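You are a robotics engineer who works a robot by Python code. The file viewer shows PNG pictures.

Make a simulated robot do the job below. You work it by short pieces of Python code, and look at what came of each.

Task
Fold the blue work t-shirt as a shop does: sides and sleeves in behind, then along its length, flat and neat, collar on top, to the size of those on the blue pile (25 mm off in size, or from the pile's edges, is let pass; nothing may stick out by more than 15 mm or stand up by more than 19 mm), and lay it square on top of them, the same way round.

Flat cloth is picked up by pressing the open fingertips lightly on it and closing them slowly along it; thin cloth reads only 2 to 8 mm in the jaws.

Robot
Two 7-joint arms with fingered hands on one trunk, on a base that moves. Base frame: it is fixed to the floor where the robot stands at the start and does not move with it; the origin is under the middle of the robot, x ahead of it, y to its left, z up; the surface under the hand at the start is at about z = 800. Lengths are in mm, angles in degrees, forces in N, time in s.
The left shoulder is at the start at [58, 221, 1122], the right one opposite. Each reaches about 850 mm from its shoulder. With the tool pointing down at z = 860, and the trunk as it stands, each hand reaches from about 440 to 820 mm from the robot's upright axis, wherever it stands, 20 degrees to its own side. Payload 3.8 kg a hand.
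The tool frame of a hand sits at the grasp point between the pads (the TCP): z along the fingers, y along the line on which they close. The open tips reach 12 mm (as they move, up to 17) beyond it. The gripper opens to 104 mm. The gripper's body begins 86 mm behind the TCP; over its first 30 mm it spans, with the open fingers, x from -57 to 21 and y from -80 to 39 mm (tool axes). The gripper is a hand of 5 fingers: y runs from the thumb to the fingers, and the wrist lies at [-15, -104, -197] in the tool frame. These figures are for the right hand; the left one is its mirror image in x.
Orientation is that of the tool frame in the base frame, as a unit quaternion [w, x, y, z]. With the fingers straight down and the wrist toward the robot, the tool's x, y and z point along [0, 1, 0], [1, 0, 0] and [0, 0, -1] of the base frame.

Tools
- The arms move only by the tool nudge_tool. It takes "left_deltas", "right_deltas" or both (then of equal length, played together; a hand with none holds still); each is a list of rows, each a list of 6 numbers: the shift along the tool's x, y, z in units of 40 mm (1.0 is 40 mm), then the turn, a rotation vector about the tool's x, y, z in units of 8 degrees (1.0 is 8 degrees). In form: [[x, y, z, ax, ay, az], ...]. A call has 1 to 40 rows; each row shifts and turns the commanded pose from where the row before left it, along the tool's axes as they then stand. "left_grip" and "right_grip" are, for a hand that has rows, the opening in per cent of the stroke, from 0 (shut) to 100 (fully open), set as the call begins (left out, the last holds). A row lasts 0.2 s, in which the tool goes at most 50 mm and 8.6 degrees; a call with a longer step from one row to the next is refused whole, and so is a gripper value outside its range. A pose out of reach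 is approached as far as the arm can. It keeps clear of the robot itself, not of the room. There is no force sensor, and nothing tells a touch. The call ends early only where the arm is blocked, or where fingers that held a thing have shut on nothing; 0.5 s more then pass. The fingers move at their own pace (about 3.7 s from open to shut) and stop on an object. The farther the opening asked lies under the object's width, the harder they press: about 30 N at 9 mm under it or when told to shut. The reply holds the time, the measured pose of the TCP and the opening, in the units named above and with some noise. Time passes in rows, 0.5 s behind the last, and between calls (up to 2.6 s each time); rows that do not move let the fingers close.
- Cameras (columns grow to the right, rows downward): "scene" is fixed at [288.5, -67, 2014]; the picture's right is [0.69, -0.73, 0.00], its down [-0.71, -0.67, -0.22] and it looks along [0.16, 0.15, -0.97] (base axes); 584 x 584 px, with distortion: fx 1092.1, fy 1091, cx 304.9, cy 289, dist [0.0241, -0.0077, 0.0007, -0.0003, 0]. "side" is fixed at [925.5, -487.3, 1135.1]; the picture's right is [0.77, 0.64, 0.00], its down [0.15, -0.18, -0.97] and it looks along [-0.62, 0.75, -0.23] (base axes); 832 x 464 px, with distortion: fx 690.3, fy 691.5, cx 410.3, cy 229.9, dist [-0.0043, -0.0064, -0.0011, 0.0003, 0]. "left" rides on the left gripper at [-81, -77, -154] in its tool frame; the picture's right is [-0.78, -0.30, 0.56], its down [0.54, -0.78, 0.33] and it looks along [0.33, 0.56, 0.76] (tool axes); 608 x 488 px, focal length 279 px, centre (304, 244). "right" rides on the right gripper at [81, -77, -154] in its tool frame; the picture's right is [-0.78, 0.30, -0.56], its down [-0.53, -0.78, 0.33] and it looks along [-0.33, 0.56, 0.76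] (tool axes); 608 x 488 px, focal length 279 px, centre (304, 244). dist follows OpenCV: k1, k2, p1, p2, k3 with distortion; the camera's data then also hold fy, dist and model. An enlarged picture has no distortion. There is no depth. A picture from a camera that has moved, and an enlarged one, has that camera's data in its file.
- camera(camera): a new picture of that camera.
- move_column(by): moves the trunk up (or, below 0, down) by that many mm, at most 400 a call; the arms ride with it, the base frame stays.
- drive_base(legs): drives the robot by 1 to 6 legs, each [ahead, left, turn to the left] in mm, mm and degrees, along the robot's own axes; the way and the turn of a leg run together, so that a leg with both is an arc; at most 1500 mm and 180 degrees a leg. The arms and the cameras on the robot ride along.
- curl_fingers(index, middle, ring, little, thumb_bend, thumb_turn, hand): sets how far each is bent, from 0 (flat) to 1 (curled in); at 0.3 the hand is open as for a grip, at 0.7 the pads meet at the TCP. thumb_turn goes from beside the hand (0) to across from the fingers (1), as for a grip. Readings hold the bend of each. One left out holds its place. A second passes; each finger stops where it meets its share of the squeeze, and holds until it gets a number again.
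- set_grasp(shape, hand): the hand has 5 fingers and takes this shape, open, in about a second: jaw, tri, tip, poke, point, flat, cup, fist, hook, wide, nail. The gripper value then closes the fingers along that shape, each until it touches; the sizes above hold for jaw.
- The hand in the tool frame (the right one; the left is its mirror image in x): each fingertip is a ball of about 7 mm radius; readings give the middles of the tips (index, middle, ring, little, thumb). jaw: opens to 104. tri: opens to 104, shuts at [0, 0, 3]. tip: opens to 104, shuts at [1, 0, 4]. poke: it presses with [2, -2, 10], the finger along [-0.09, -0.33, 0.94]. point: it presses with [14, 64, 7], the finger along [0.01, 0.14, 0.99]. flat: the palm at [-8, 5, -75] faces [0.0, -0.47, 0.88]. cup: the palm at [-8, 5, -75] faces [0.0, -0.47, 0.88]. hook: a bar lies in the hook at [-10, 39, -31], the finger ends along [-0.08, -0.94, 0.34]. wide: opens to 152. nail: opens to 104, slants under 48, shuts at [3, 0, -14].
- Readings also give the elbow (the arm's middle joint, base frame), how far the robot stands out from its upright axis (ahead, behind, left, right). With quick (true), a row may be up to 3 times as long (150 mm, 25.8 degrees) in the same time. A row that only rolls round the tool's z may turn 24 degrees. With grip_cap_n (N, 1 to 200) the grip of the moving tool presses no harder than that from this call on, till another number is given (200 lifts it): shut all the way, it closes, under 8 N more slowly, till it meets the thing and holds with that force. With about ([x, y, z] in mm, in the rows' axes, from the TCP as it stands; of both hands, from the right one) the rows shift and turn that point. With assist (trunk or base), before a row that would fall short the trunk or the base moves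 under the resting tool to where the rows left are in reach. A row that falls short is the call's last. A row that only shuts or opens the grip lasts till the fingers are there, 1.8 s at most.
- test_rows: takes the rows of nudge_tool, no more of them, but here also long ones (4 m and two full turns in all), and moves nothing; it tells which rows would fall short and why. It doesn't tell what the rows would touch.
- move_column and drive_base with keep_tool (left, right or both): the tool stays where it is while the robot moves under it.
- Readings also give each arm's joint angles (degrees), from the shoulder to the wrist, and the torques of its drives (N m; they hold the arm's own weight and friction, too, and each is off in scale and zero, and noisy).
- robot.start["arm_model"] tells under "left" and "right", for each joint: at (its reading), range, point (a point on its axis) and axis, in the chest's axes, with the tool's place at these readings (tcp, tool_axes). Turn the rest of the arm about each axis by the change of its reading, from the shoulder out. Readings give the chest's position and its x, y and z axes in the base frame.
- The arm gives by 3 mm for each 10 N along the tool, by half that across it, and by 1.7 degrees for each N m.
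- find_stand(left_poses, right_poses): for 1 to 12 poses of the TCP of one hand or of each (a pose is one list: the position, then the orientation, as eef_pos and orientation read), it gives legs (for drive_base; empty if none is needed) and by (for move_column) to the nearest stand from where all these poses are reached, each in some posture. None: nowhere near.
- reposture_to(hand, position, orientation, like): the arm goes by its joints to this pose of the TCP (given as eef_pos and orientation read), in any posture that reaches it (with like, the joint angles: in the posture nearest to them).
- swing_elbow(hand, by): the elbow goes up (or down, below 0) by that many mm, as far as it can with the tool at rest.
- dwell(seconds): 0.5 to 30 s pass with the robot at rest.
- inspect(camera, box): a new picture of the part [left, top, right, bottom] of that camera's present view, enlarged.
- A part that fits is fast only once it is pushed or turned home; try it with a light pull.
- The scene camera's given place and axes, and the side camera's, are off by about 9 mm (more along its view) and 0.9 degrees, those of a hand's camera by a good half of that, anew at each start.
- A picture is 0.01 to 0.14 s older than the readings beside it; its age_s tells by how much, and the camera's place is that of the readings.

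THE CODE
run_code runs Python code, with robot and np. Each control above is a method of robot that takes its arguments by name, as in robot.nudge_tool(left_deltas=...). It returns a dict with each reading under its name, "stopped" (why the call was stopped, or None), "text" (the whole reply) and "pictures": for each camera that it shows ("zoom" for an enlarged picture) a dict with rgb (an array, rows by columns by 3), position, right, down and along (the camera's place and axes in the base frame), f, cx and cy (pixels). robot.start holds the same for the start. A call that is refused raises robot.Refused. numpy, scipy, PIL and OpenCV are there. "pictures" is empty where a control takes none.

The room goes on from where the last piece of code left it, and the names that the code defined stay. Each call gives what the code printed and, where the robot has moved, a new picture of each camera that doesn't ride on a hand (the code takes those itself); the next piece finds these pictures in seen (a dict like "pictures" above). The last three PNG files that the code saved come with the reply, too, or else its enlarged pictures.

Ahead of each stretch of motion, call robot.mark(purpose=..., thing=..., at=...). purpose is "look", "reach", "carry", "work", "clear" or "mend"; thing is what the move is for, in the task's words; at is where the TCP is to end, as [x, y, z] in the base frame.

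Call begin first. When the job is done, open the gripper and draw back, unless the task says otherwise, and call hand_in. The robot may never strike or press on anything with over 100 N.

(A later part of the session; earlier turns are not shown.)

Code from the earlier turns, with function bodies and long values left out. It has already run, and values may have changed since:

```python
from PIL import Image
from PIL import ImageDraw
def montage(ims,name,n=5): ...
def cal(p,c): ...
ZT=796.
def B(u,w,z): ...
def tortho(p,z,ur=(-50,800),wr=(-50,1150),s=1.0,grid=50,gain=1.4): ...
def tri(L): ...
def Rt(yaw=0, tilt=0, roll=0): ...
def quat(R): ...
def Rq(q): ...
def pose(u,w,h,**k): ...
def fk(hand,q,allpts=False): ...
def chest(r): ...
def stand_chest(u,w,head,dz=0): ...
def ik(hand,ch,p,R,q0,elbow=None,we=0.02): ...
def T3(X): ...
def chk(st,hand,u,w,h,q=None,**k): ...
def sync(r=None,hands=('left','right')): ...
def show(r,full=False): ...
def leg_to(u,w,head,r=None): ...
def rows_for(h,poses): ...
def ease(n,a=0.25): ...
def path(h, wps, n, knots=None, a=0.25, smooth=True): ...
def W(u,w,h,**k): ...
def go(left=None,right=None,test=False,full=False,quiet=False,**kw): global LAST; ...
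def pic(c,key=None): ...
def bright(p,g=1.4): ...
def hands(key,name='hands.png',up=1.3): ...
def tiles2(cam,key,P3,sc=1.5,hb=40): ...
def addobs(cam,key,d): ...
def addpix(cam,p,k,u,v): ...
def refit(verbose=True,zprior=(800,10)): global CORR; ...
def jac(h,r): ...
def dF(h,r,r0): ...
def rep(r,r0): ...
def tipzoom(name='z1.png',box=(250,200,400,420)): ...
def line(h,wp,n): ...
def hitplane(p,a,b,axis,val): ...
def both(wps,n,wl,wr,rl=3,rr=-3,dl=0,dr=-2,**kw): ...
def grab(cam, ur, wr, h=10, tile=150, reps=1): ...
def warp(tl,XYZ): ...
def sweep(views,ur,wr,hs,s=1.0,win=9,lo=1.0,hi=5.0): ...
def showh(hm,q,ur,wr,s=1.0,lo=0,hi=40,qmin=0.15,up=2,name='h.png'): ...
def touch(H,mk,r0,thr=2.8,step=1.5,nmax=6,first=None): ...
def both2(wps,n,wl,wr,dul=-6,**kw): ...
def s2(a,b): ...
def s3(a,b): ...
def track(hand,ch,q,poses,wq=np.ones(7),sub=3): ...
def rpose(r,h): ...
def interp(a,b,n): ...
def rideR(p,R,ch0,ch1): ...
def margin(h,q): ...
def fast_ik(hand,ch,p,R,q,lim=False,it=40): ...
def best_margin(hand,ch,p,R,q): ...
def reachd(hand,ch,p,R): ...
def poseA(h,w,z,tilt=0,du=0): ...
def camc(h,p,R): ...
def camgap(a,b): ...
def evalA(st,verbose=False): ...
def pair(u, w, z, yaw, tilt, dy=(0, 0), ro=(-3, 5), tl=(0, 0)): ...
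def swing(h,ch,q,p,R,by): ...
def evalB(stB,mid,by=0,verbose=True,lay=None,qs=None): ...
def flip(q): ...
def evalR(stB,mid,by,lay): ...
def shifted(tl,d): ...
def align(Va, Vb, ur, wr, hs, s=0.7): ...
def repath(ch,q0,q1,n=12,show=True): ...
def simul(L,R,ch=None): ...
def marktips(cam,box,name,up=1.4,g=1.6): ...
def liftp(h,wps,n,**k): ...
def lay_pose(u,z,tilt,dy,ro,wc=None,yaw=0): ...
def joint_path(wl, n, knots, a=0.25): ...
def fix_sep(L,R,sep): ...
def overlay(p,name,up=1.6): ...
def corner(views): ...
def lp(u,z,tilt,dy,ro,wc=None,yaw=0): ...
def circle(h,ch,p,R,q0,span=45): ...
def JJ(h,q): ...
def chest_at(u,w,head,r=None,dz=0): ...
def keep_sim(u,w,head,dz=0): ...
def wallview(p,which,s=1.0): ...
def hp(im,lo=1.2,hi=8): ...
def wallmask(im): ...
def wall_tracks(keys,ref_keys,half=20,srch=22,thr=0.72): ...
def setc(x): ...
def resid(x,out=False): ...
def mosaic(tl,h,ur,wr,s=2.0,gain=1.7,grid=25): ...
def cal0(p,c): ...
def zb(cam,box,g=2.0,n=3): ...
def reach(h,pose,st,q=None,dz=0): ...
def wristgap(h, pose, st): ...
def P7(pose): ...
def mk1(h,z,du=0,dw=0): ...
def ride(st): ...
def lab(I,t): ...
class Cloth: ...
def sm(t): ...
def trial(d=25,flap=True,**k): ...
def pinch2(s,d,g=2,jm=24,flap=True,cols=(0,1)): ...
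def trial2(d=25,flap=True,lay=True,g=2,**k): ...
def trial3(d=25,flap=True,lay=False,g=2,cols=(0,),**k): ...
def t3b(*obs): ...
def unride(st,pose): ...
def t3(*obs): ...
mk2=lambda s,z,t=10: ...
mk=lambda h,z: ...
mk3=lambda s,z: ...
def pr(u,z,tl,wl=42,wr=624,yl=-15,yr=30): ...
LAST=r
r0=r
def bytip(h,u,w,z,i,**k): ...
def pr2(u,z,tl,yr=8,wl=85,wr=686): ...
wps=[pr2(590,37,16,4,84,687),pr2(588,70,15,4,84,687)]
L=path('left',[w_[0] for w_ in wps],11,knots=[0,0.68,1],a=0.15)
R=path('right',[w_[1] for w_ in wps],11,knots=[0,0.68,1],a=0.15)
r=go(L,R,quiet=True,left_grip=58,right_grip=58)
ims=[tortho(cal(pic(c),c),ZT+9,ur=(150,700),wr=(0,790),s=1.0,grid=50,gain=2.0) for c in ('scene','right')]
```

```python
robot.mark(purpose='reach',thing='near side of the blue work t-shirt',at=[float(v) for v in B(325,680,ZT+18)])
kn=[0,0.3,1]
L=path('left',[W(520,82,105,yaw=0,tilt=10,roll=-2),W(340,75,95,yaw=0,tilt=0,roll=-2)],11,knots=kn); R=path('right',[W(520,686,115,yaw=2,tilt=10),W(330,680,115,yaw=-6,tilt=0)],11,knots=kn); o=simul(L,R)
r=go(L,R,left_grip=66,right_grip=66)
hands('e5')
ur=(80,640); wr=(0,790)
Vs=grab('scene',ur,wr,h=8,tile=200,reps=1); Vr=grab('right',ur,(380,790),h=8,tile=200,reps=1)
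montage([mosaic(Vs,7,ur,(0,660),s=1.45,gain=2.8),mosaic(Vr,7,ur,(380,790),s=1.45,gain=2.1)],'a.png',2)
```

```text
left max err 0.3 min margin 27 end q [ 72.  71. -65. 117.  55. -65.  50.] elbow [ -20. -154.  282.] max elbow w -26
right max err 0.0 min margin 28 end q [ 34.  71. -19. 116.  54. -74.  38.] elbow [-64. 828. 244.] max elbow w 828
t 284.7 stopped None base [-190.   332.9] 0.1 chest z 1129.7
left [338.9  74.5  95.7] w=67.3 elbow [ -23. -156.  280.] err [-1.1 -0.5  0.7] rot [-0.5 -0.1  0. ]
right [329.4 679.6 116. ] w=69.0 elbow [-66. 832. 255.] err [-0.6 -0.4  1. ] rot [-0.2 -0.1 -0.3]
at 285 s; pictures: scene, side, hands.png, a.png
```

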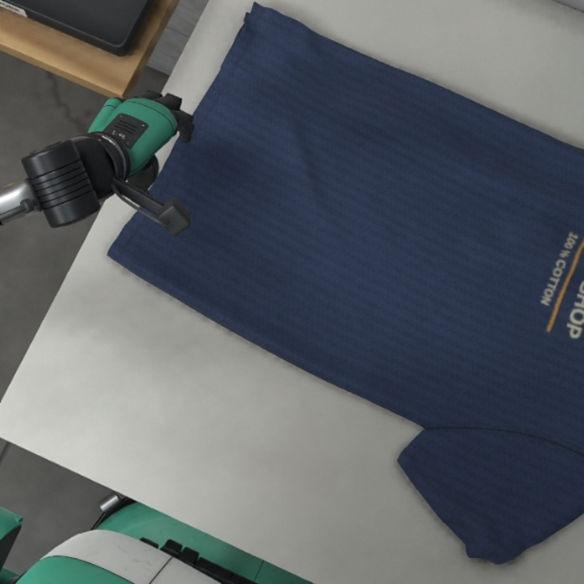

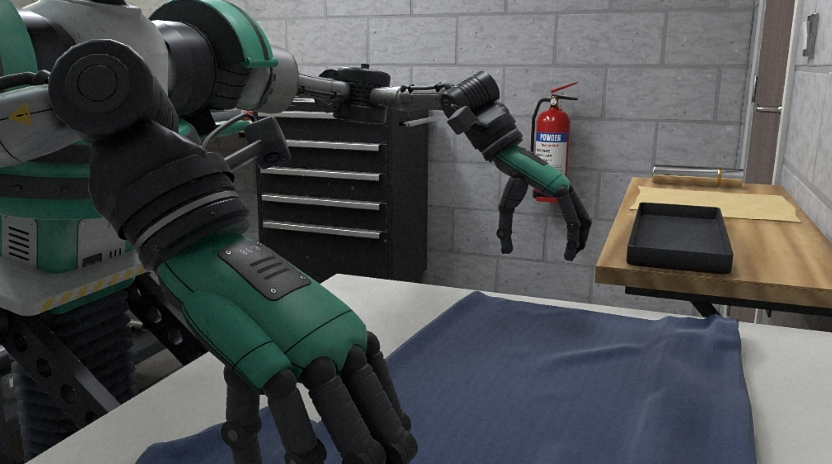

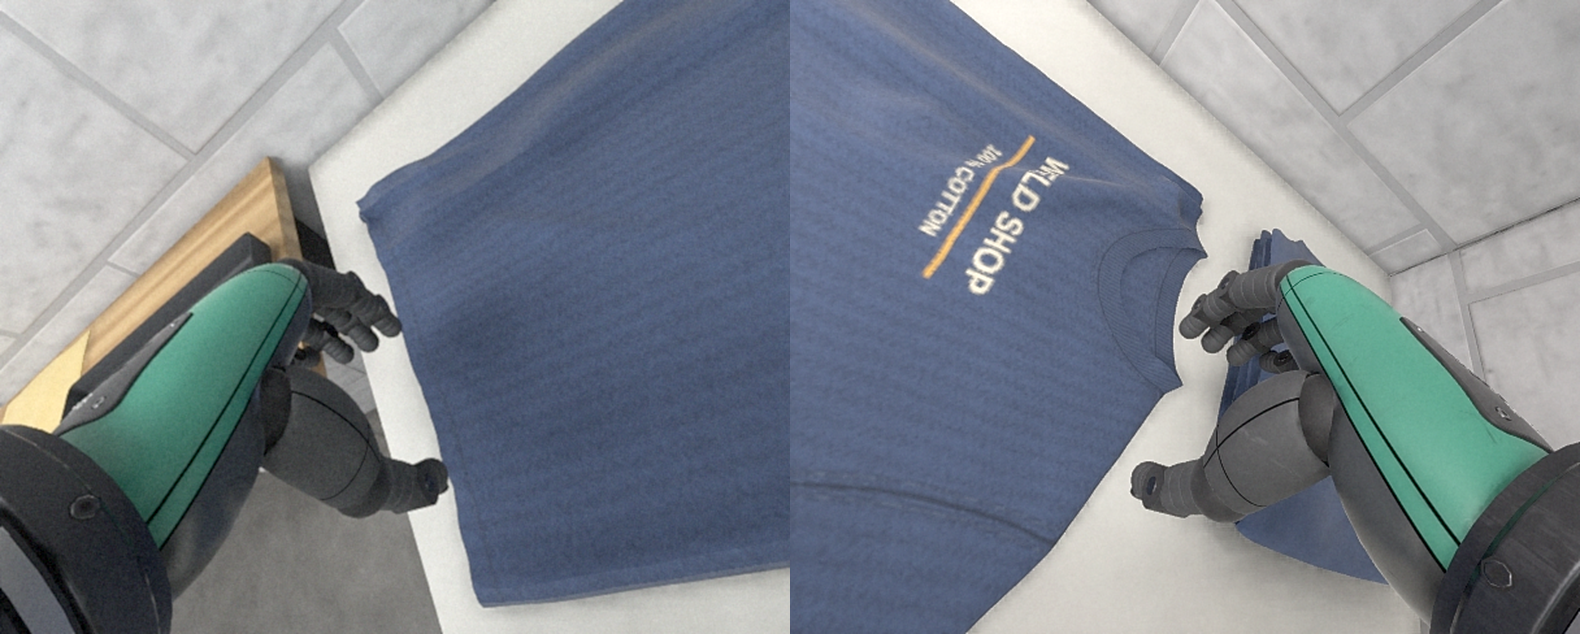

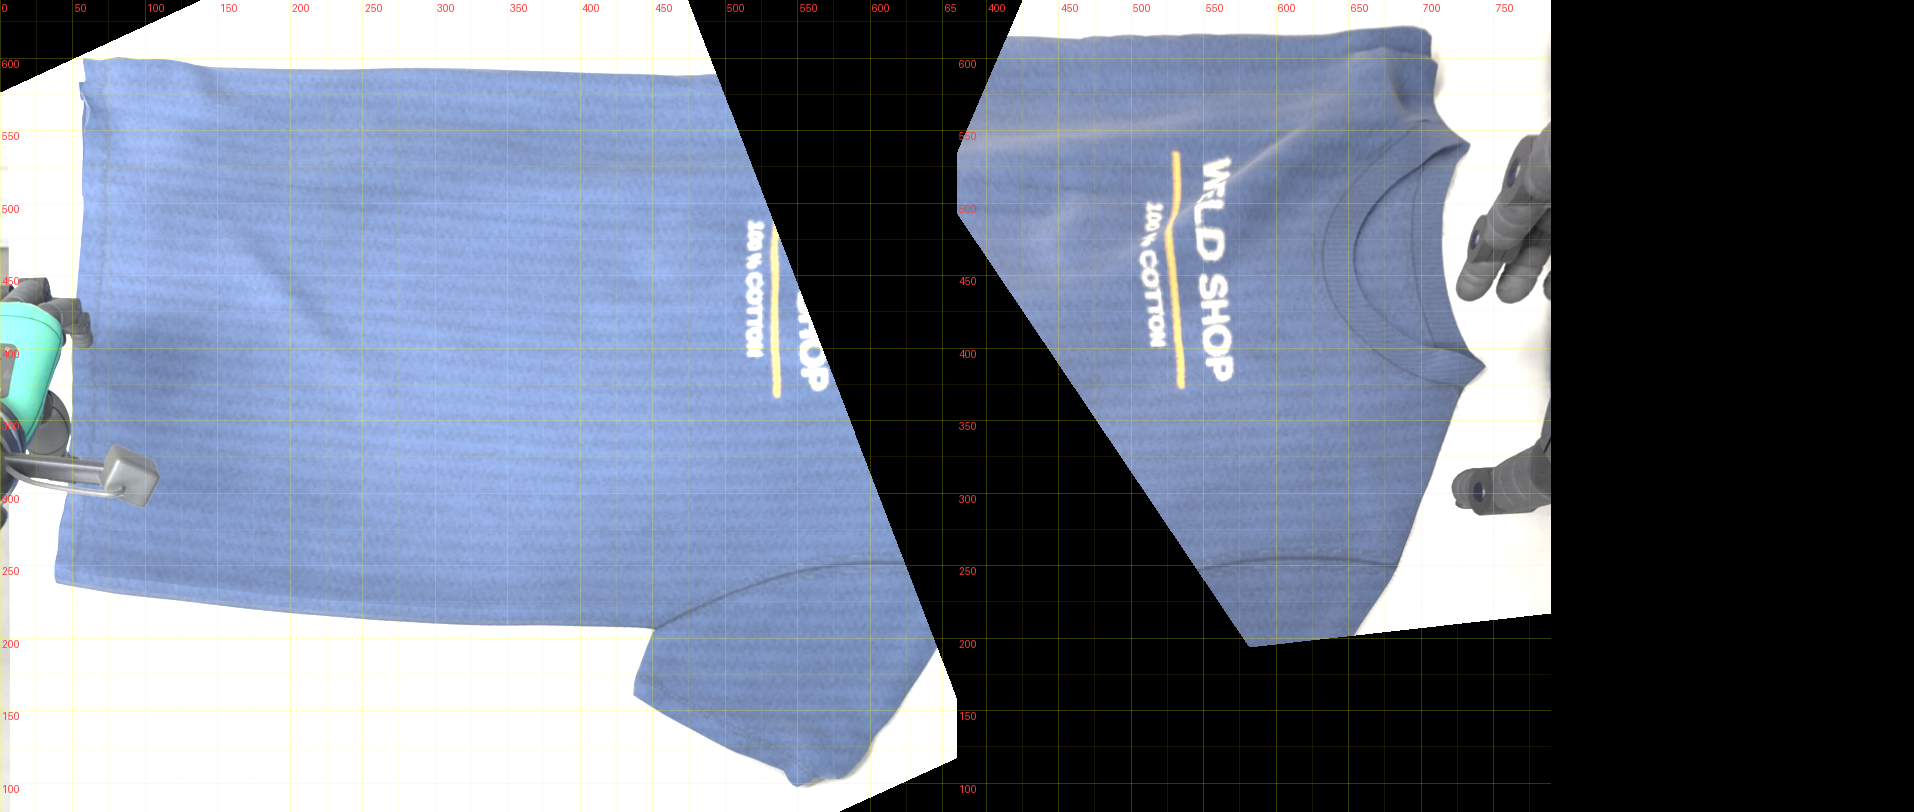

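```python
r0=LAST
mk=lambda h,z: W(356,77,z,yaw=0,tilt=0,roll=-2) if h=='left' else W(331,689,z,yaw=-17,tilt=0,roll=1)
L=path('left',[mk('left',24)],7); R=path('right',[mk('right',24)],7); o=simul(L,R)
r=go(L,R,quiet=True); r0=r
H={'left':16.0,'right':16.0}
r=touch(H,mk,r0,thr=3.0,step=1.3,nmax=4,first=2)
tipzoom('a.png',box=(240,180,460,440))
```

```text
left max err 0.3 min margin 27 end q [ 65.  66. -68. 111.  47. -58.  52.] elbow [  -9. -143.  255.] max elbow w -143
right max err 0.1 min margin 28 end q [ 28.  69. -27. 113.  40. -67.  54.] elbow [-69. 822. 224.] max elbow w 831
0
  left  cmd h 16.0 pos [355.5  75.7  18.3] w 67.3 F [-0.9 -0.4  3.7  2.7] tq [9.75, 4.08, 6.83, 1.52, -0.39, 0.33, -0.05] tipz [ 3.9  4.  -0.3  3.2] tipy [ 40.4  40.3  41.5 -42.5]
  right cmd h 16.0 pos [331.1 689.4  18.7] w 68.9 F [-1.1  0.1  5.2  4.1] tq [7.21, 6.9, 6.67, 2.29, -0.38, 0.21, 0.04] tipz [3.5 3.1 0.  2.9] tipy [ 41.5  41.8  42.2 -42. ]
1
  left  cmd h 14.7 pos [355.5  75.7  18.2] w 67.3 F [-0.6 -0.5  5.   4.2] tq [8.98, 3.85, 6.35, 1.38, -0.25, 0.22, -0.07] tipz [ 3.9  4.8 -0.3  3.2] tipy [ 40.4  41.8  41.5 -42.5]
  right cmd h 16.0 pos [331.2 689.2  19. ] w 69.0 F [-0.2 -0.1  4.7  4.5] tq [6.95, 7.81, 6.39, 2.47, -0.36, 0.11, 0.03] tipz [3.5 3.7 0.  2.9] tipy [ 41.5  41.1  42.2 -42. ]
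at 288 s; pictures: scene, side, a.png
```

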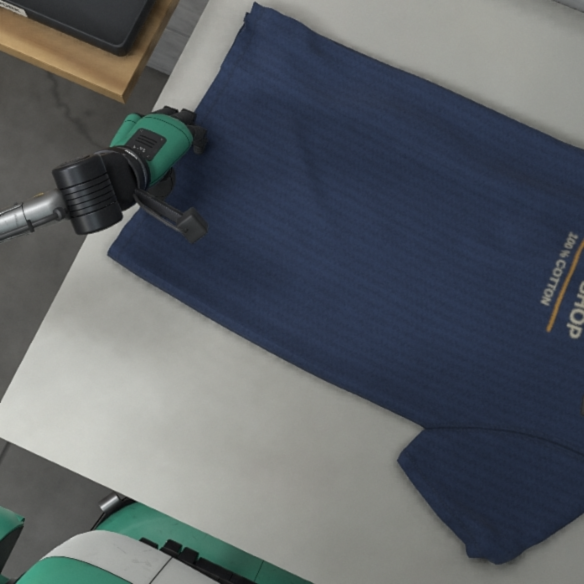

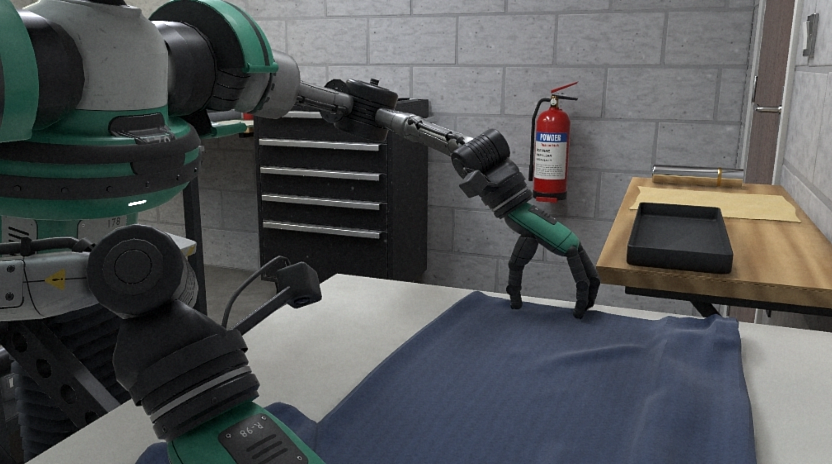

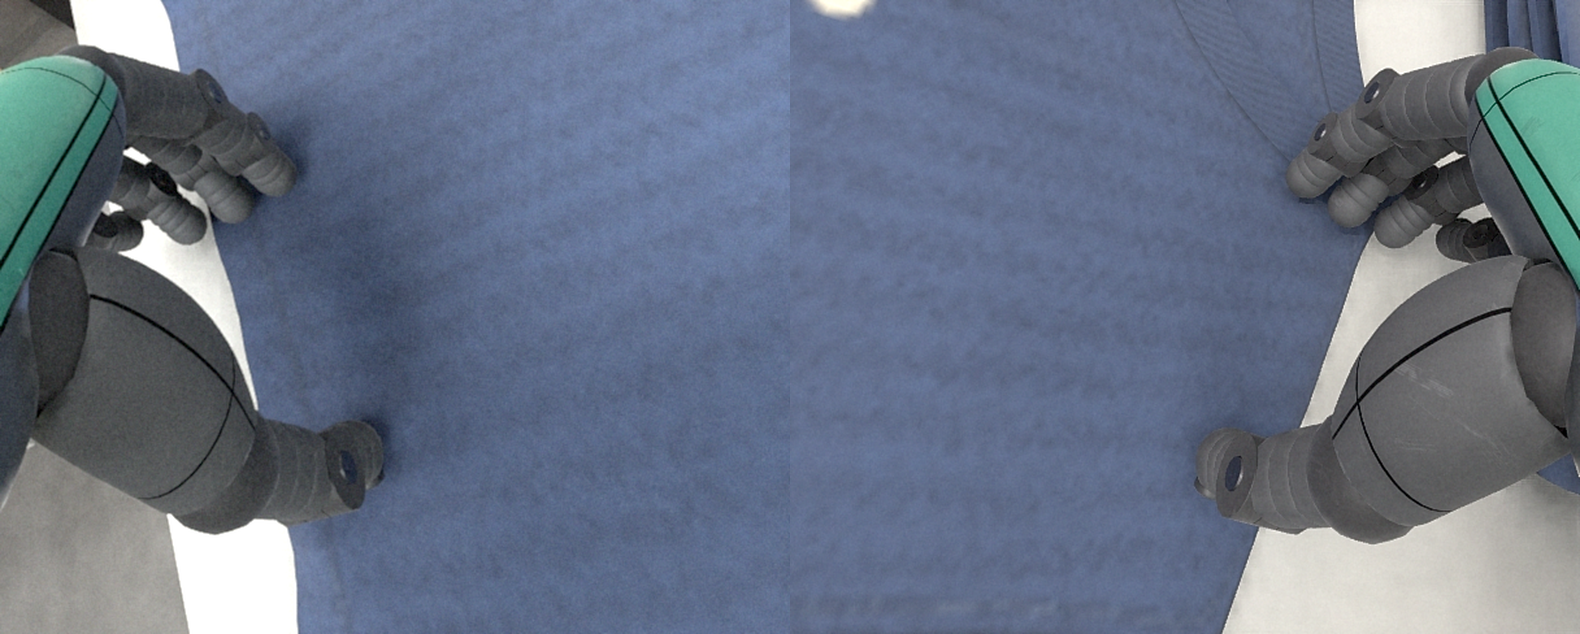

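```python
robot.mark(purpose='work',thing='near side and sleeve of the blue work t-shirt, folded in behind',at=[float(v) for v in B(362,688,ZT+30)])
def mk4(h,s): return W(356+s,77,15.3,yaw=0,tilt=0,roll=-2) if h=='left' else W(331+s,689,16.2,yaw=-17,tilt=0,roll=1)
ss=np.linspace(0,22,9)[1:]
r=go([mk4('left',s) for s in ss],[mk4('right',s) for s in ss],quiet=True,left_grip=20,right_grip=20); rep(r,r0)
tipzoom('a.png',box=(240,180,460,440))
```

```text
left  cmd h 15.3 pos [376.6  75.8  17.4] w 13.9 F [-0.1  0.4  0.5  0.7] tq [11.79, 4.2, 7.8, 1.69, -0.58, 0.35, -0.09] tipz [3.1 3.2 0.4 1.2] tipy [10.4 11.4  8.8 -8.6]
  right cmd h 16.2 pos [351.3 689.   18.4] w 11.8 F [-2.   0.6  3.6  1.5] tq [9.48, 6.16, 7.64, 2.31, -0.43, 0.54, -0.01] tipz [3.4 2.9 1.3 2.7] tipy [  7.4   8.7   5.7 -13. ]
at 290 s; pictures: scene, side, a.png
```

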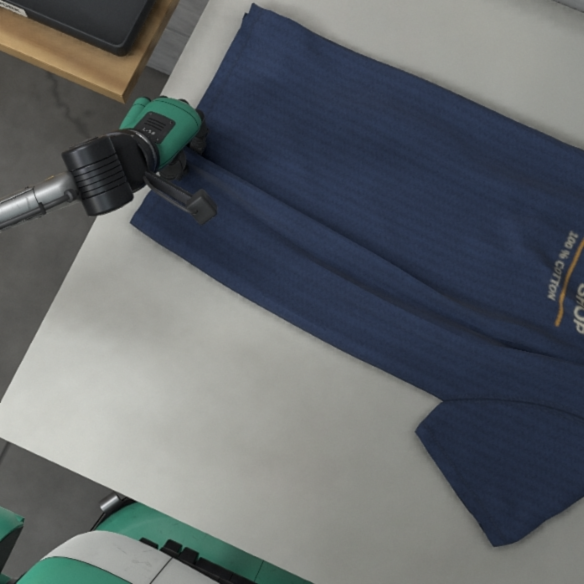

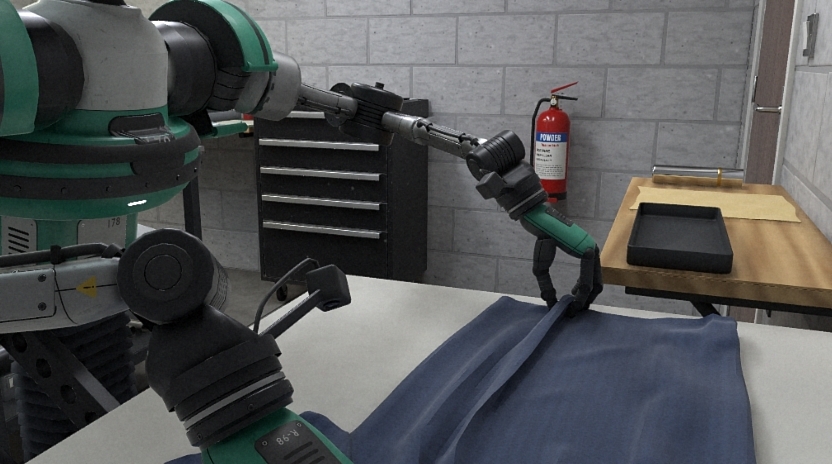

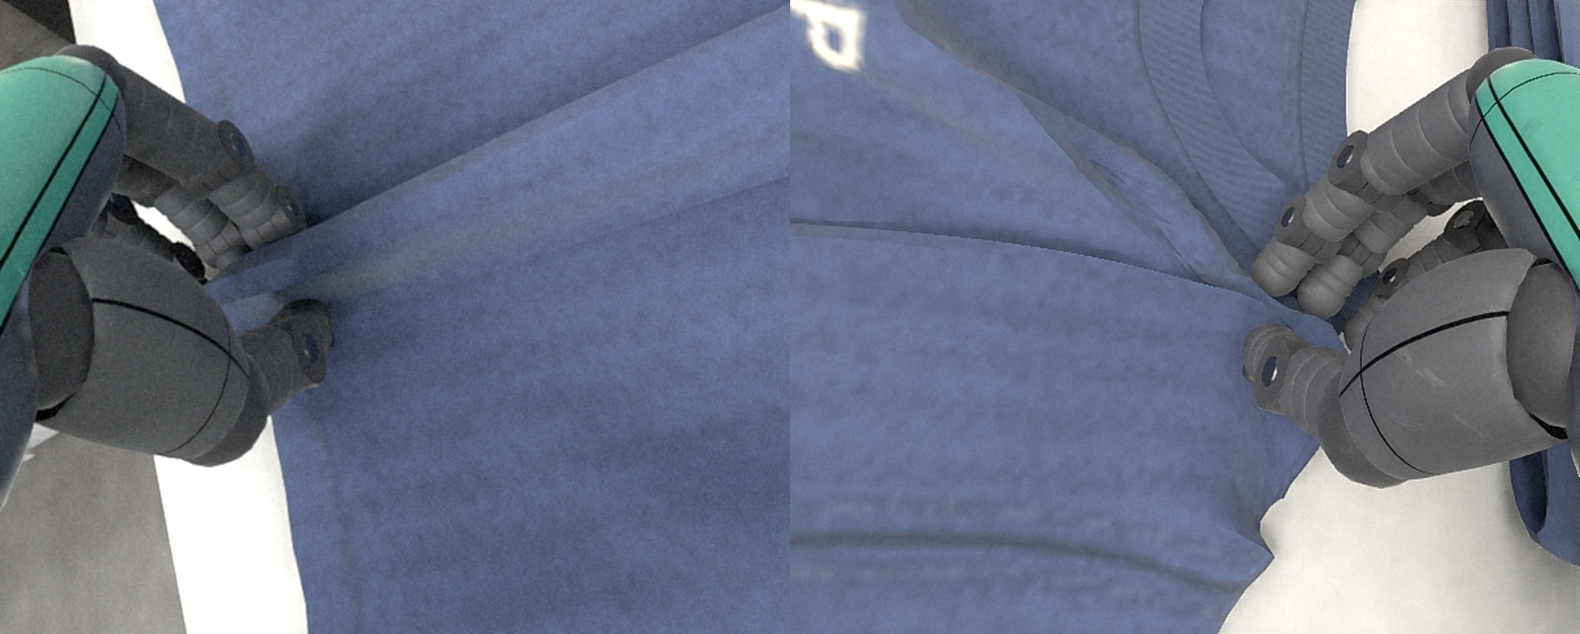

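```python
zR,IR=zb('right',[215,265,345,385],g=2.2,n=5)
I=tortho(cal(pic('right'),'right'),ZT+7,ur=(230,470),wr=(540,780),s=2.64,grid=20,gain=2.2)
p,R=np.array(LAST['right_eef_pos']),Rq(LAST['right_orientation']); D=ImageDraw.Draw(I)
for t in LAST['right_fingertips']:
    X=T3(p+R@np.array(t)); print(X); x,y=(X[1]-540)*2.64,(470-X[0])*2.64; D.ellipse([x-4,y-4,x+4,y+4],outline='red')
montage([IR,I],'a.png',2)
```

```text
[359.9 686.2  15.1]
[356.6 701.6  15.3]
[348.8 716.9  16.7]
[346.7 732.1  30.1]
[338.4 686.9  15.7]
at 290 s; pictures: a.png
```

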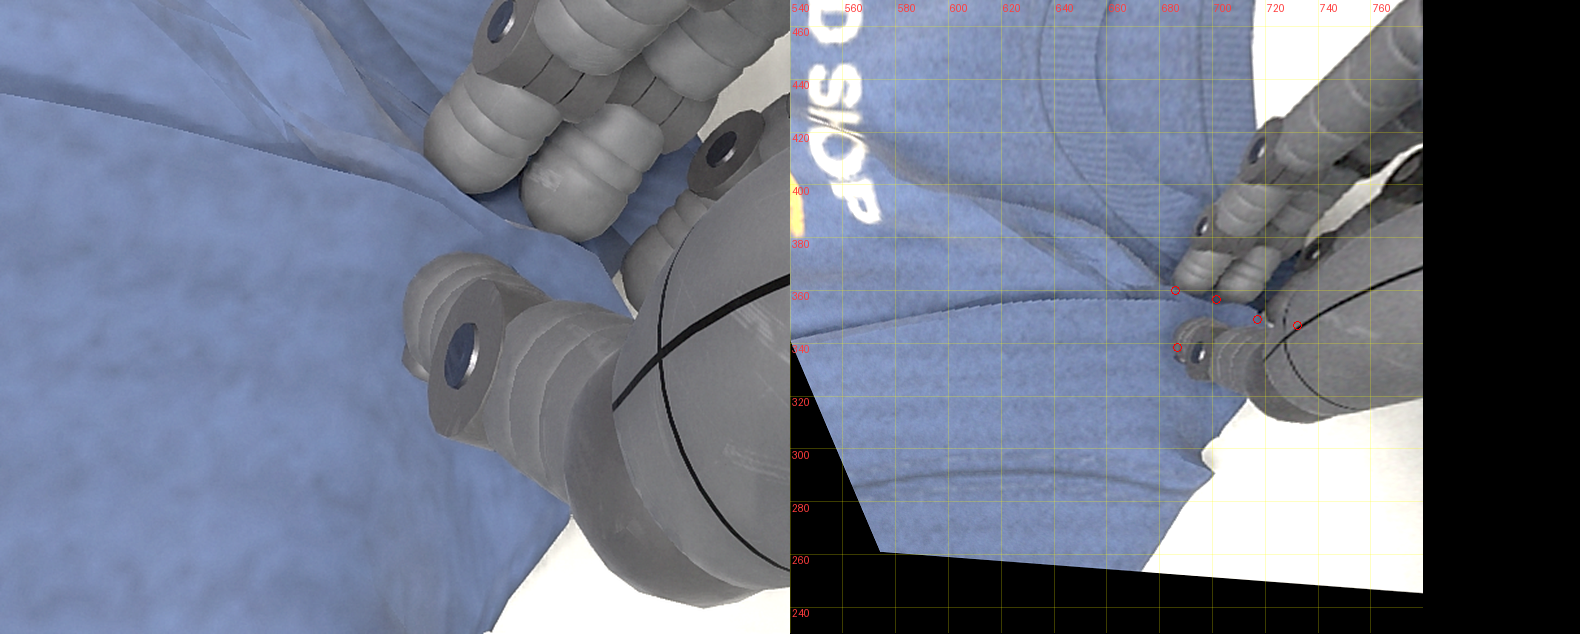

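```python
pL=W(381,77,15.3,yaw=0,tilt=0,roll=-2); pR=W(355,689,14.8,yaw=-17,tilt=1.5,roll=1)
r=go(line('left',pL,2)+[pL]*3,line('right',pR,2)+[pR]*3,quiet=True,left_grip=0,right_grip=0); rep(r,r0)
L=path('left',[W(415,76,70,yaw=0,tilt=2,roll=-2)],5); R=path('right',[W(398,688,70,yaw=-13,tilt=2,roll=1)],5)
r=go(L,R,quiet=True); rep(r,r0)
tipzoom('a.png',box=(240,200,460,440))
```

```text
left  cmd h 15.3 pos [379.   76.8  18. ] w 2.2 F [-0.   0.7  2.5  2.9] tq [10.91, 4.31, 7.0, 1.21, -0.46, 0.15, -0.16] tipz [4.  3.1 0.  0.8] tipy [ 8.1  6.8  2.6 -7.5]
  right cmd h 14.8 pos [353.  688.5  18.6] w 0.4 F [-3.   0.3  4.7  1.7] tq [8.66, 6.63, 7.05, 2.2, -0.55, 0.54, 0.04] tipz [3.9 3.9 0.2 2.2] tipy [  4.5   4.9   0.4 -10.8]
  left  cmd h 70.0 pos [415.3  73.2  68.9] w 0.0 F [-0.3 -0.1 -1.4 -1.7] tq [13.09, 4.07, 8.75, 1.91, -0.6, 0.64, -0.03] tipz [ 5.   3.4 -0.7  1.7] tipy [ 7.8  6.2 -0.1 -6.9]
  right cmd h 70.0 pos [398.6 687.   70.9] w 0.0 F [ 0.5  1.1 -1.3 -0.9] tq [10.93, 6.89, 8.44, 3.77, -0.47, 0.56, 0.02] tipz [0.7 4.1 0.2 2.4] tipy [-6.5 -0.1  0.4 -3.6]
at 295 s; pictures: scene, side, a.png
```

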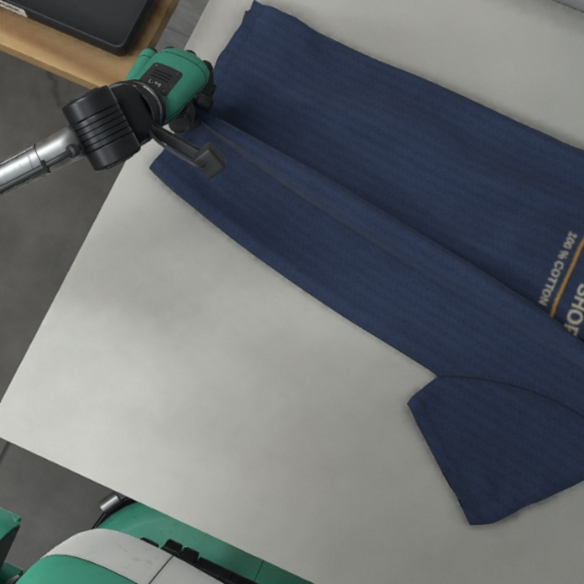

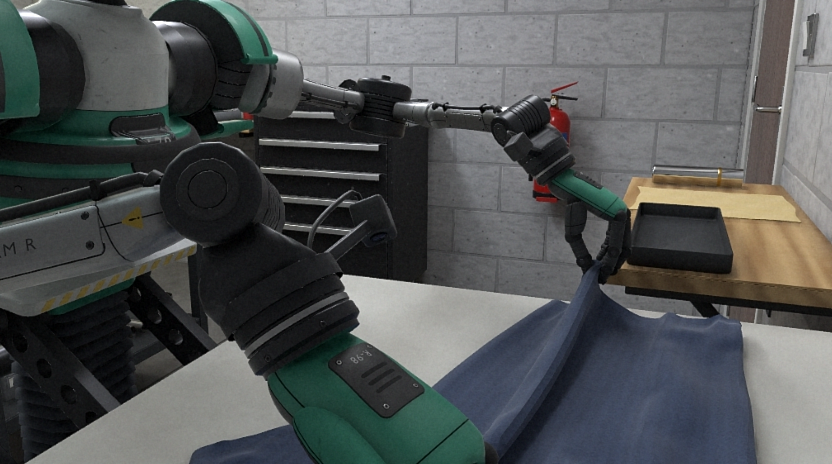

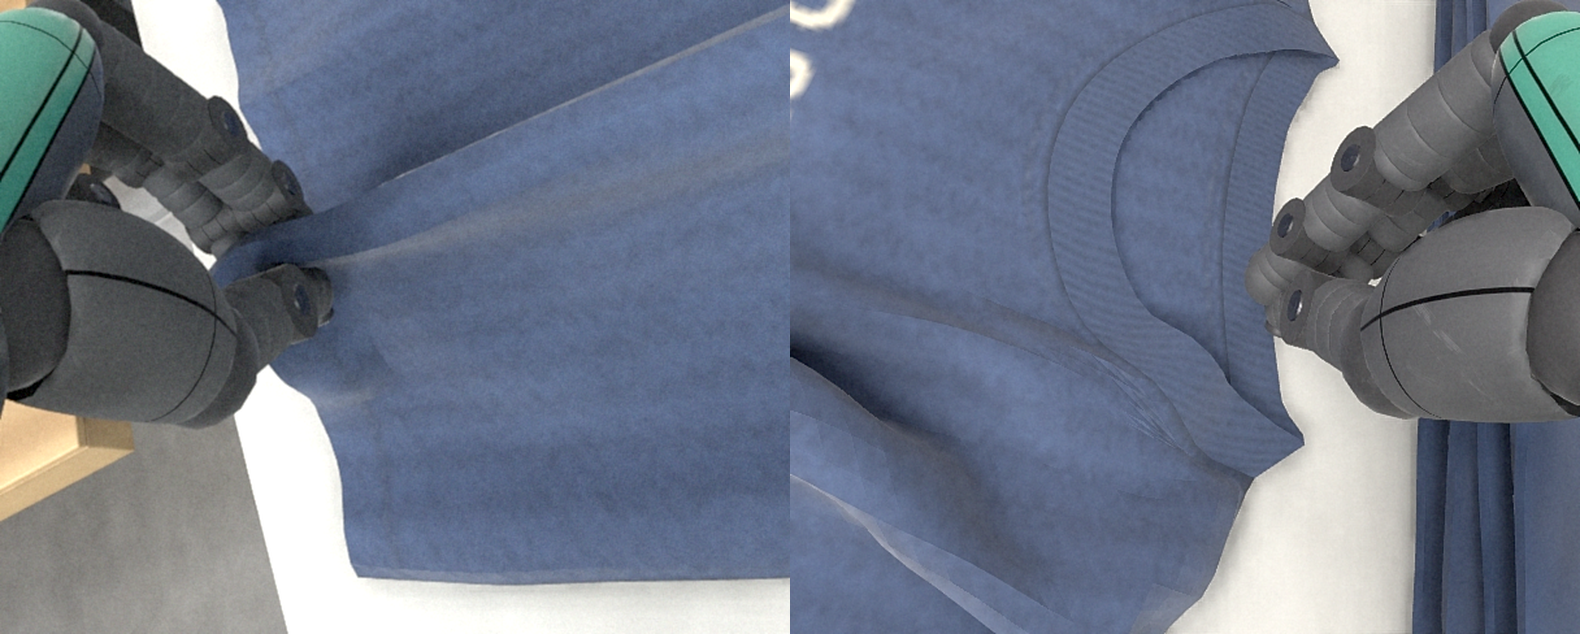

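```python
robot.mark(purpose='mend',thing='near shoulder of the blue work t-shirt, pinched again',at=[float(v) for v in B(345,685,ZT+18)])
L=path('left',[W(383,80,30,yaw=0,tilt=0,roll=-2)],9); R=path('right',[W(335,682,72,yaw=-12,tilt=0,roll=1)],9)
r=go(L,R,quiet=True,right_grip=70); rep(r,r0)
ur=(200,480); wr=(500,780)
Vr=grab('right',ur,wr,h=8,tile=150,reps=2); I=mosaic(Vr,7,ur,wr,s=2.8,gain=2.1)
montage([I,tortho(cal(pic('scene'),'scene'),ZT+7,ur=(80,640),wr=(0,680),s=1.15,grid=50,gain=2.6)],'a.png',2)
zR,IR=zb('right',[100,180,380,440],g=2.2,n=3); IR.resize((1000,802),Image.LANCZOS).save('b.png')
```

```text
left  cmd h 30.0 pos [382.   79.2  31. ] w 0.0 F [ 0.7 -0.2 -0.7 -0.1] tq [12.69, 3.43, 8.35, 1.92, -0.39, 0.45, -0.08] tipz [ 5.   3.4 -0.7  1.7] tipy [ 7.8  6.2 -0.1 -6.9]
  right cmd h 72.0 pos [334.  681.9  72.7] w 72.2 F [-1.2 -0.2  2.2  1. ] tq [9.47, 7.11, 8.51, 2.04, -0.52, 0.41, 0.01] tipz [ 4.8  3.2 -0.1  2.4] tipy [ 42.7  43.4  43.7 -44. ]
at 298 s; pictures: scene, side, a.png, b.png
```

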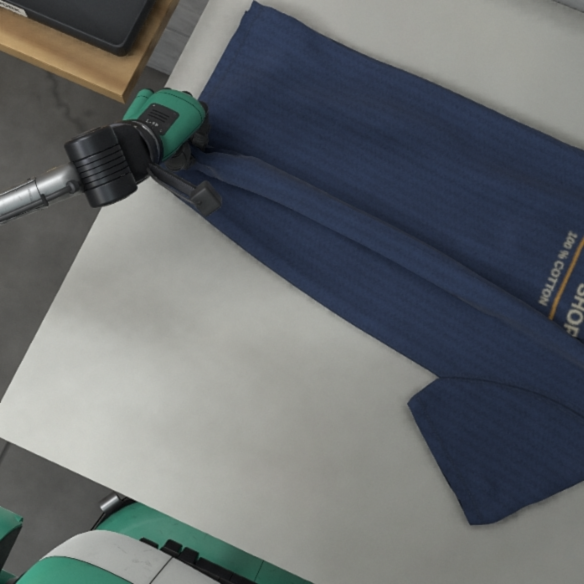

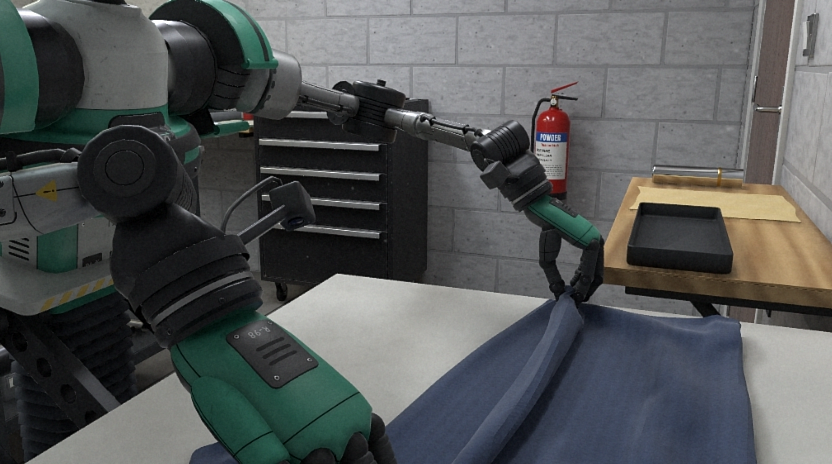

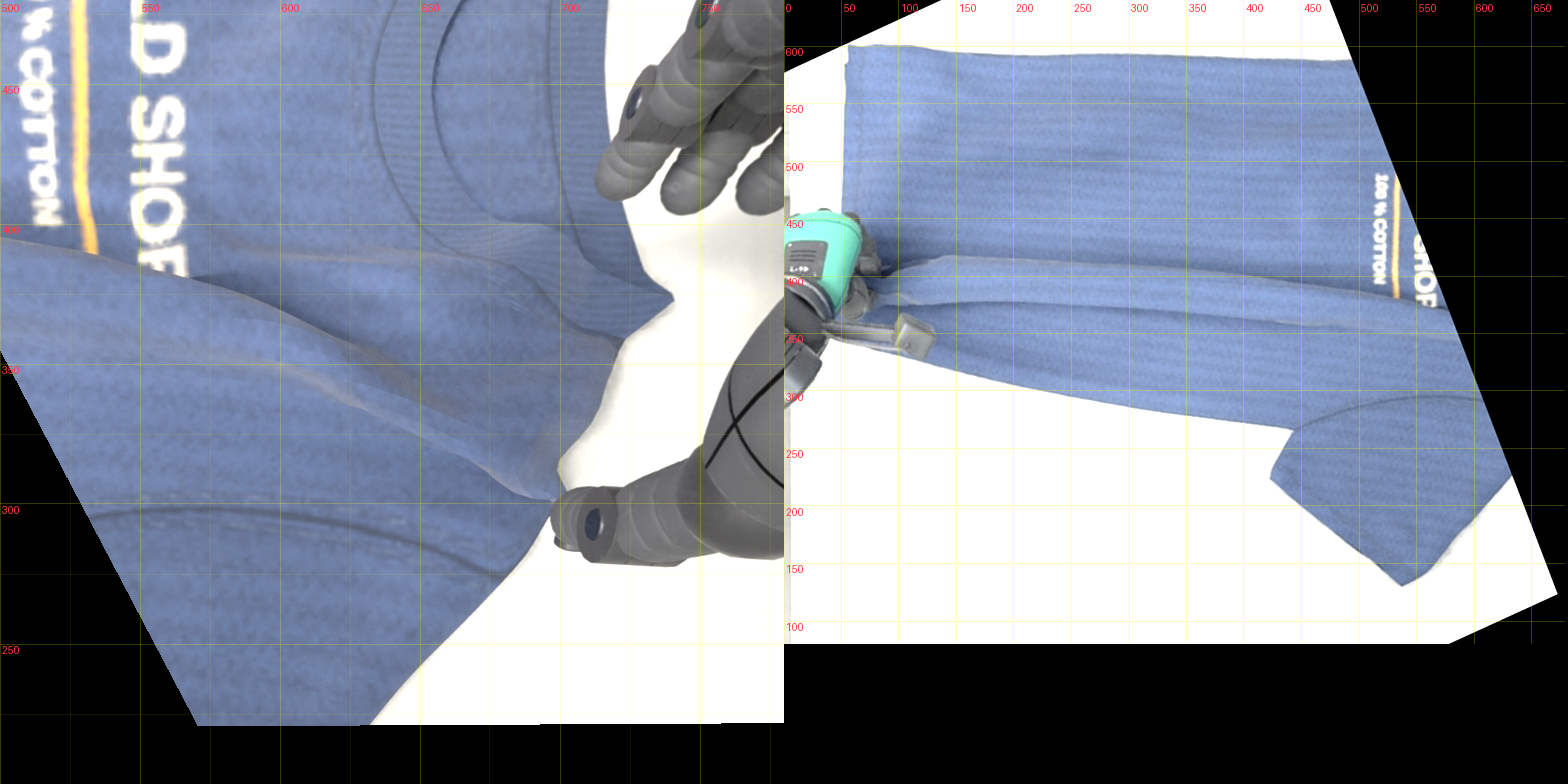

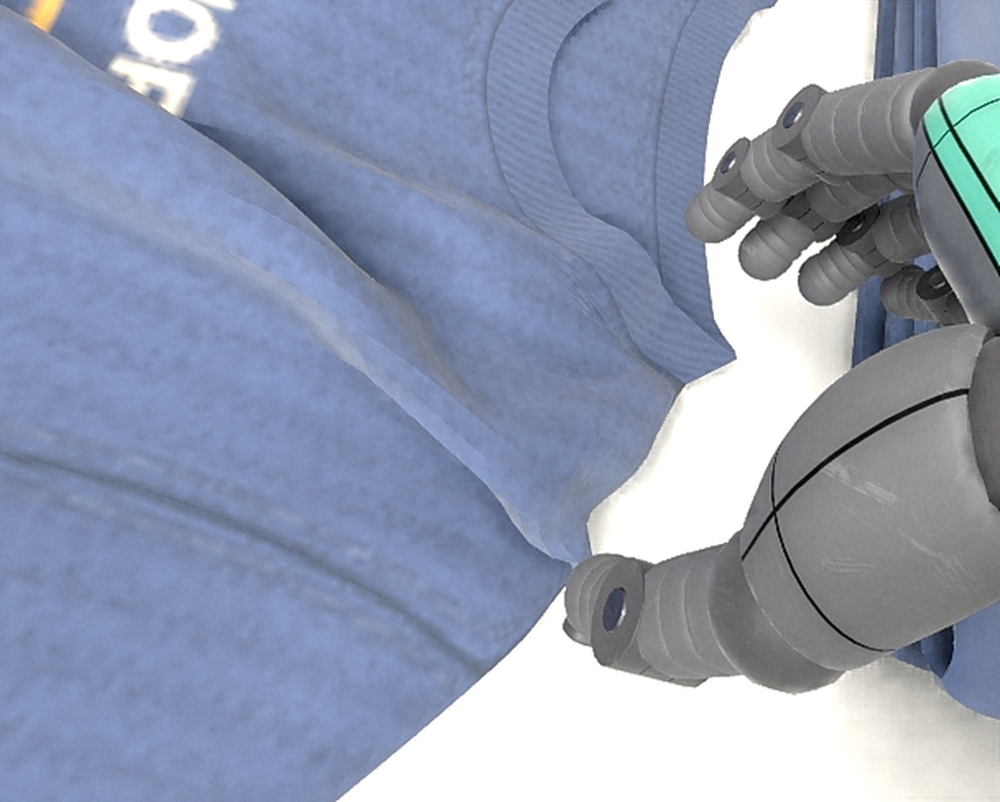

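```python
mk=lambda h,z: W(334,678,z,yaw=-9,tilt=1.5,roll=1)
r=go(None,path('right',[mk('right',24)],5),quiet=True,right_grip=58); r0=r
H={'right':15.5}
r=touch(H,mk,r0,thr=3.5,step=1.3,nmax=3,first=2)
zR,IR=zb('right',[170,200,380,410],g=2.2,n=3); IR.save('a.png')
```

```text
0
  left  cmd h 30.0 pos [381.8  79.2  31.2] w 0.0 F [-1.  -0.1  1.  -0. ] tq [12.11, 3.56, 8.24, 1.77, -0.47, 0.58, -0.06] tipz [ 5.   3.4 -0.7  1.7] tipy [ 7.8  6.2 -0.1 -6.9]
  right cmd h 15.5 pos [333.7 677.8  19.4] w 60.1 F [-2.5  0.   6.6  4.1] tq [7.24, 6.69, 5.96, 2.02, -0.37, 0.28, -0.04] tipz [ 3.9  5.2 -0.7  3.5] tipy [ 37.2  36.6  38.  -38.8]
at 300 s; pictures: scene, side, a.png
```

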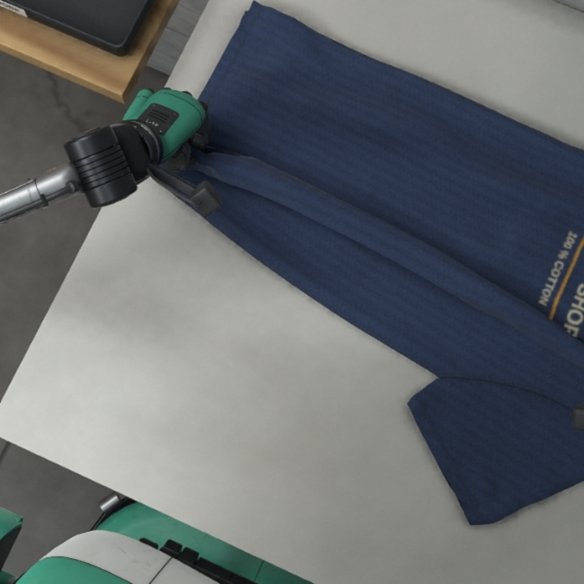

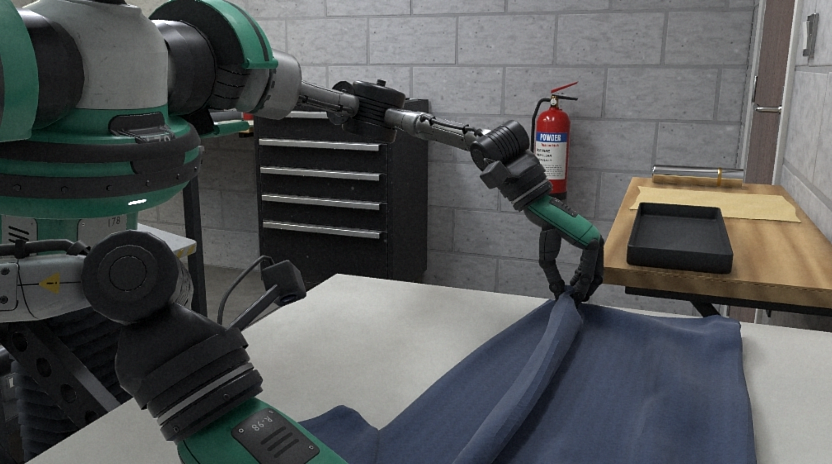

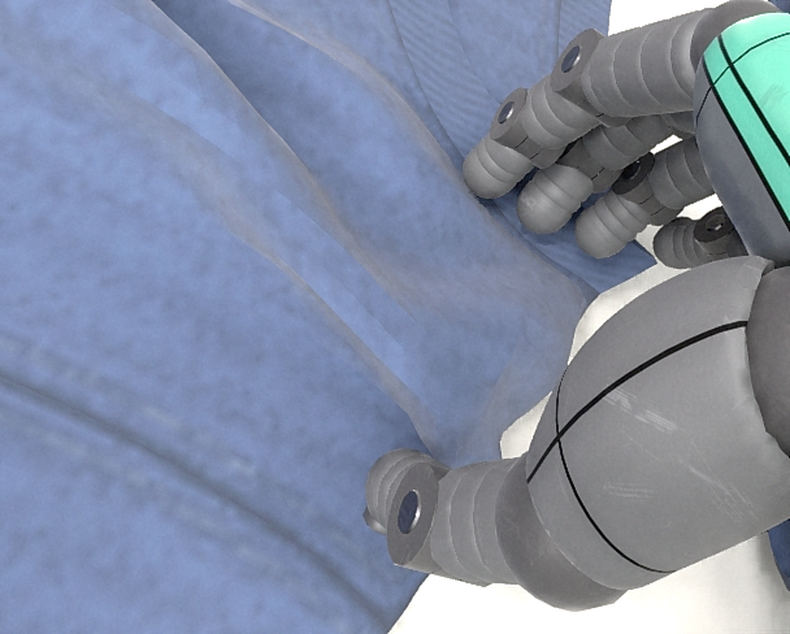

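```python
ss=np.linspace(0,5,8)[1:]
r=go(None,[W(334+s,678,16.0,yaw=-9,tilt=1.5,roll=1) for s in ss],quiet=True,right_grip=20); rep(r,r0)
zR,IR=zb('right',[170,200,380,410],g=2.2,n=3); IR.save('a.png')
```

```text
left  cmd h 30.0 pos [381.5  78.9  30.8] w 0.0 F [-0.5  0.3  0.6  0.3] tq [12.15, 3.99, 8.22, 1.75, -0.48, 0.49, -0.08] tipz [ 5.   3.4 -0.7  1.7] tipy [ 7.8  6.2 -0.1 -6.9]
  right cmd h 16.0 pos [338.  678.2  19.1] w 6.4 F [-0.3 -0.   3.8  3.6] tq [8.09, 6.78, 7.15, 2.2, -0.23, 0.18, -0.07] tipz [4.8 3.7 1.  3.3] tipy [  6.7   8.3   2.8 -14. ]
at 303 s; pictures: scene, side, a.png
```

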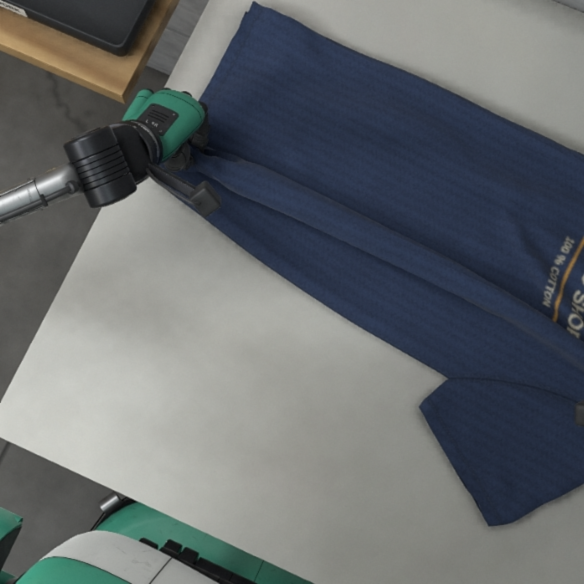

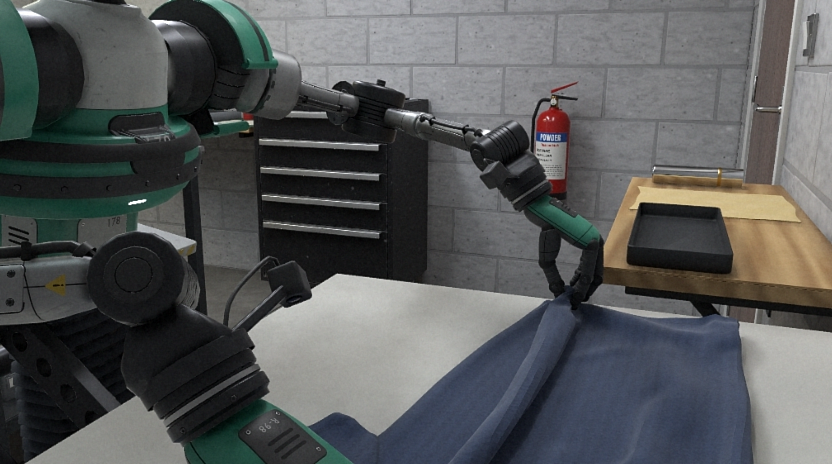

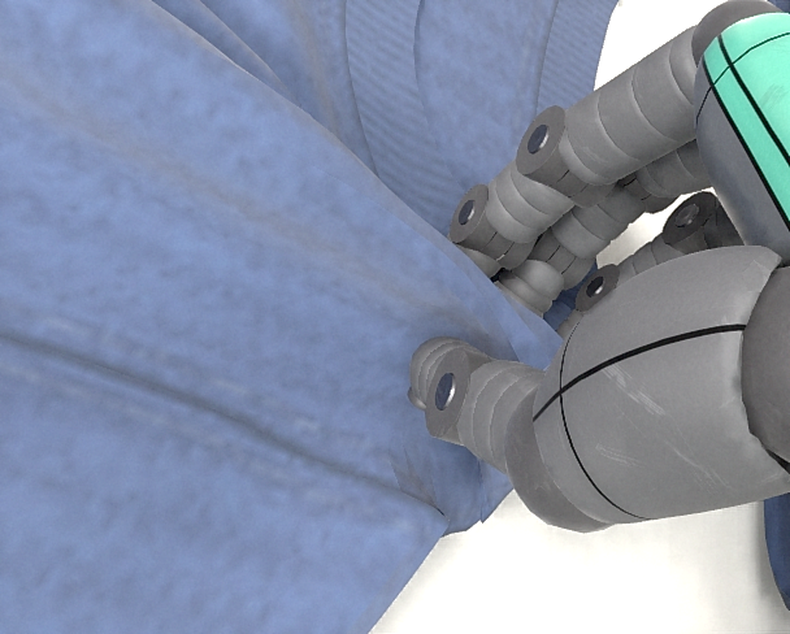

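```python
pR=W(341,678,16.0,yaw=-9,tilt=1.5,roll=1)
r=go(None,line('right',pR,2)+[pR]*2,quiet=True,right_grip=0); rep(r,r0)
robot.mark(purpose='work',thing='near side and sleeve of the blue work t-shirt, folded in behind',at=[float(v) for v in B(365,682,ZT+30)])
L=path('left',[W(420,76,75,yaw=0,tilt=2,roll=-2)],5); R=path('right',[W(392,680,75,yaw=-6,tilt=2,roll=1)],5)
r=go(L,R,quiet=True); rep(r,r0)
tipzoom('a.png',box=(240,200,460,440))
```

```text
left  cmd h 30.0 pos [381.2  78.9  31. ] w 0.0 F [-0.4  0.2  0.5  0.3] tq [12.32, 3.95, 8.22, 1.79, -0.47, 0.49, -0.07] tipz [ 5.   3.4 -0.7  1.7] tipy [ 7.8  6.2 -0.1 -6.9]
  right cmd h 16.0 pos [339.9 677.6  19.1] w 0.0 F [-3.3  0.1  4.4  1. ] tq [8.29, 6.65, 7.31, 2.27, -0.56, 0.6, 0.01] tipz [4.  3.5 0.1 3.5] tipy [  5.5   2.8   1.6 -12. ]
  left  cmd h 75.0 pos [419.   74.8  75.4] w 0.0 F [-0.9  1.1 -0.3 -0.7] tq [13.38, 4.56, 8.7, 1.16, -0.65, 0.53, -0.13] tipz [ 5.   3.4 -0.7  1.7] tipy [ 7.8  6.2 -0.1 -6.9]
  right cmd h 75.0 pos [382.7 681.5  60.1] w 0.0 F [-10.7   2.4 -23.9 -34.7] tq [25.75, 6.42, 21.05, 7.0, -1.74, 4.84, 0.4] tipz [0.9 1.1 0.3 4.6] tipy [ -5.4  -6.    0.2 -17.2]
at 306 s; pictures: scene, side, a.png
```

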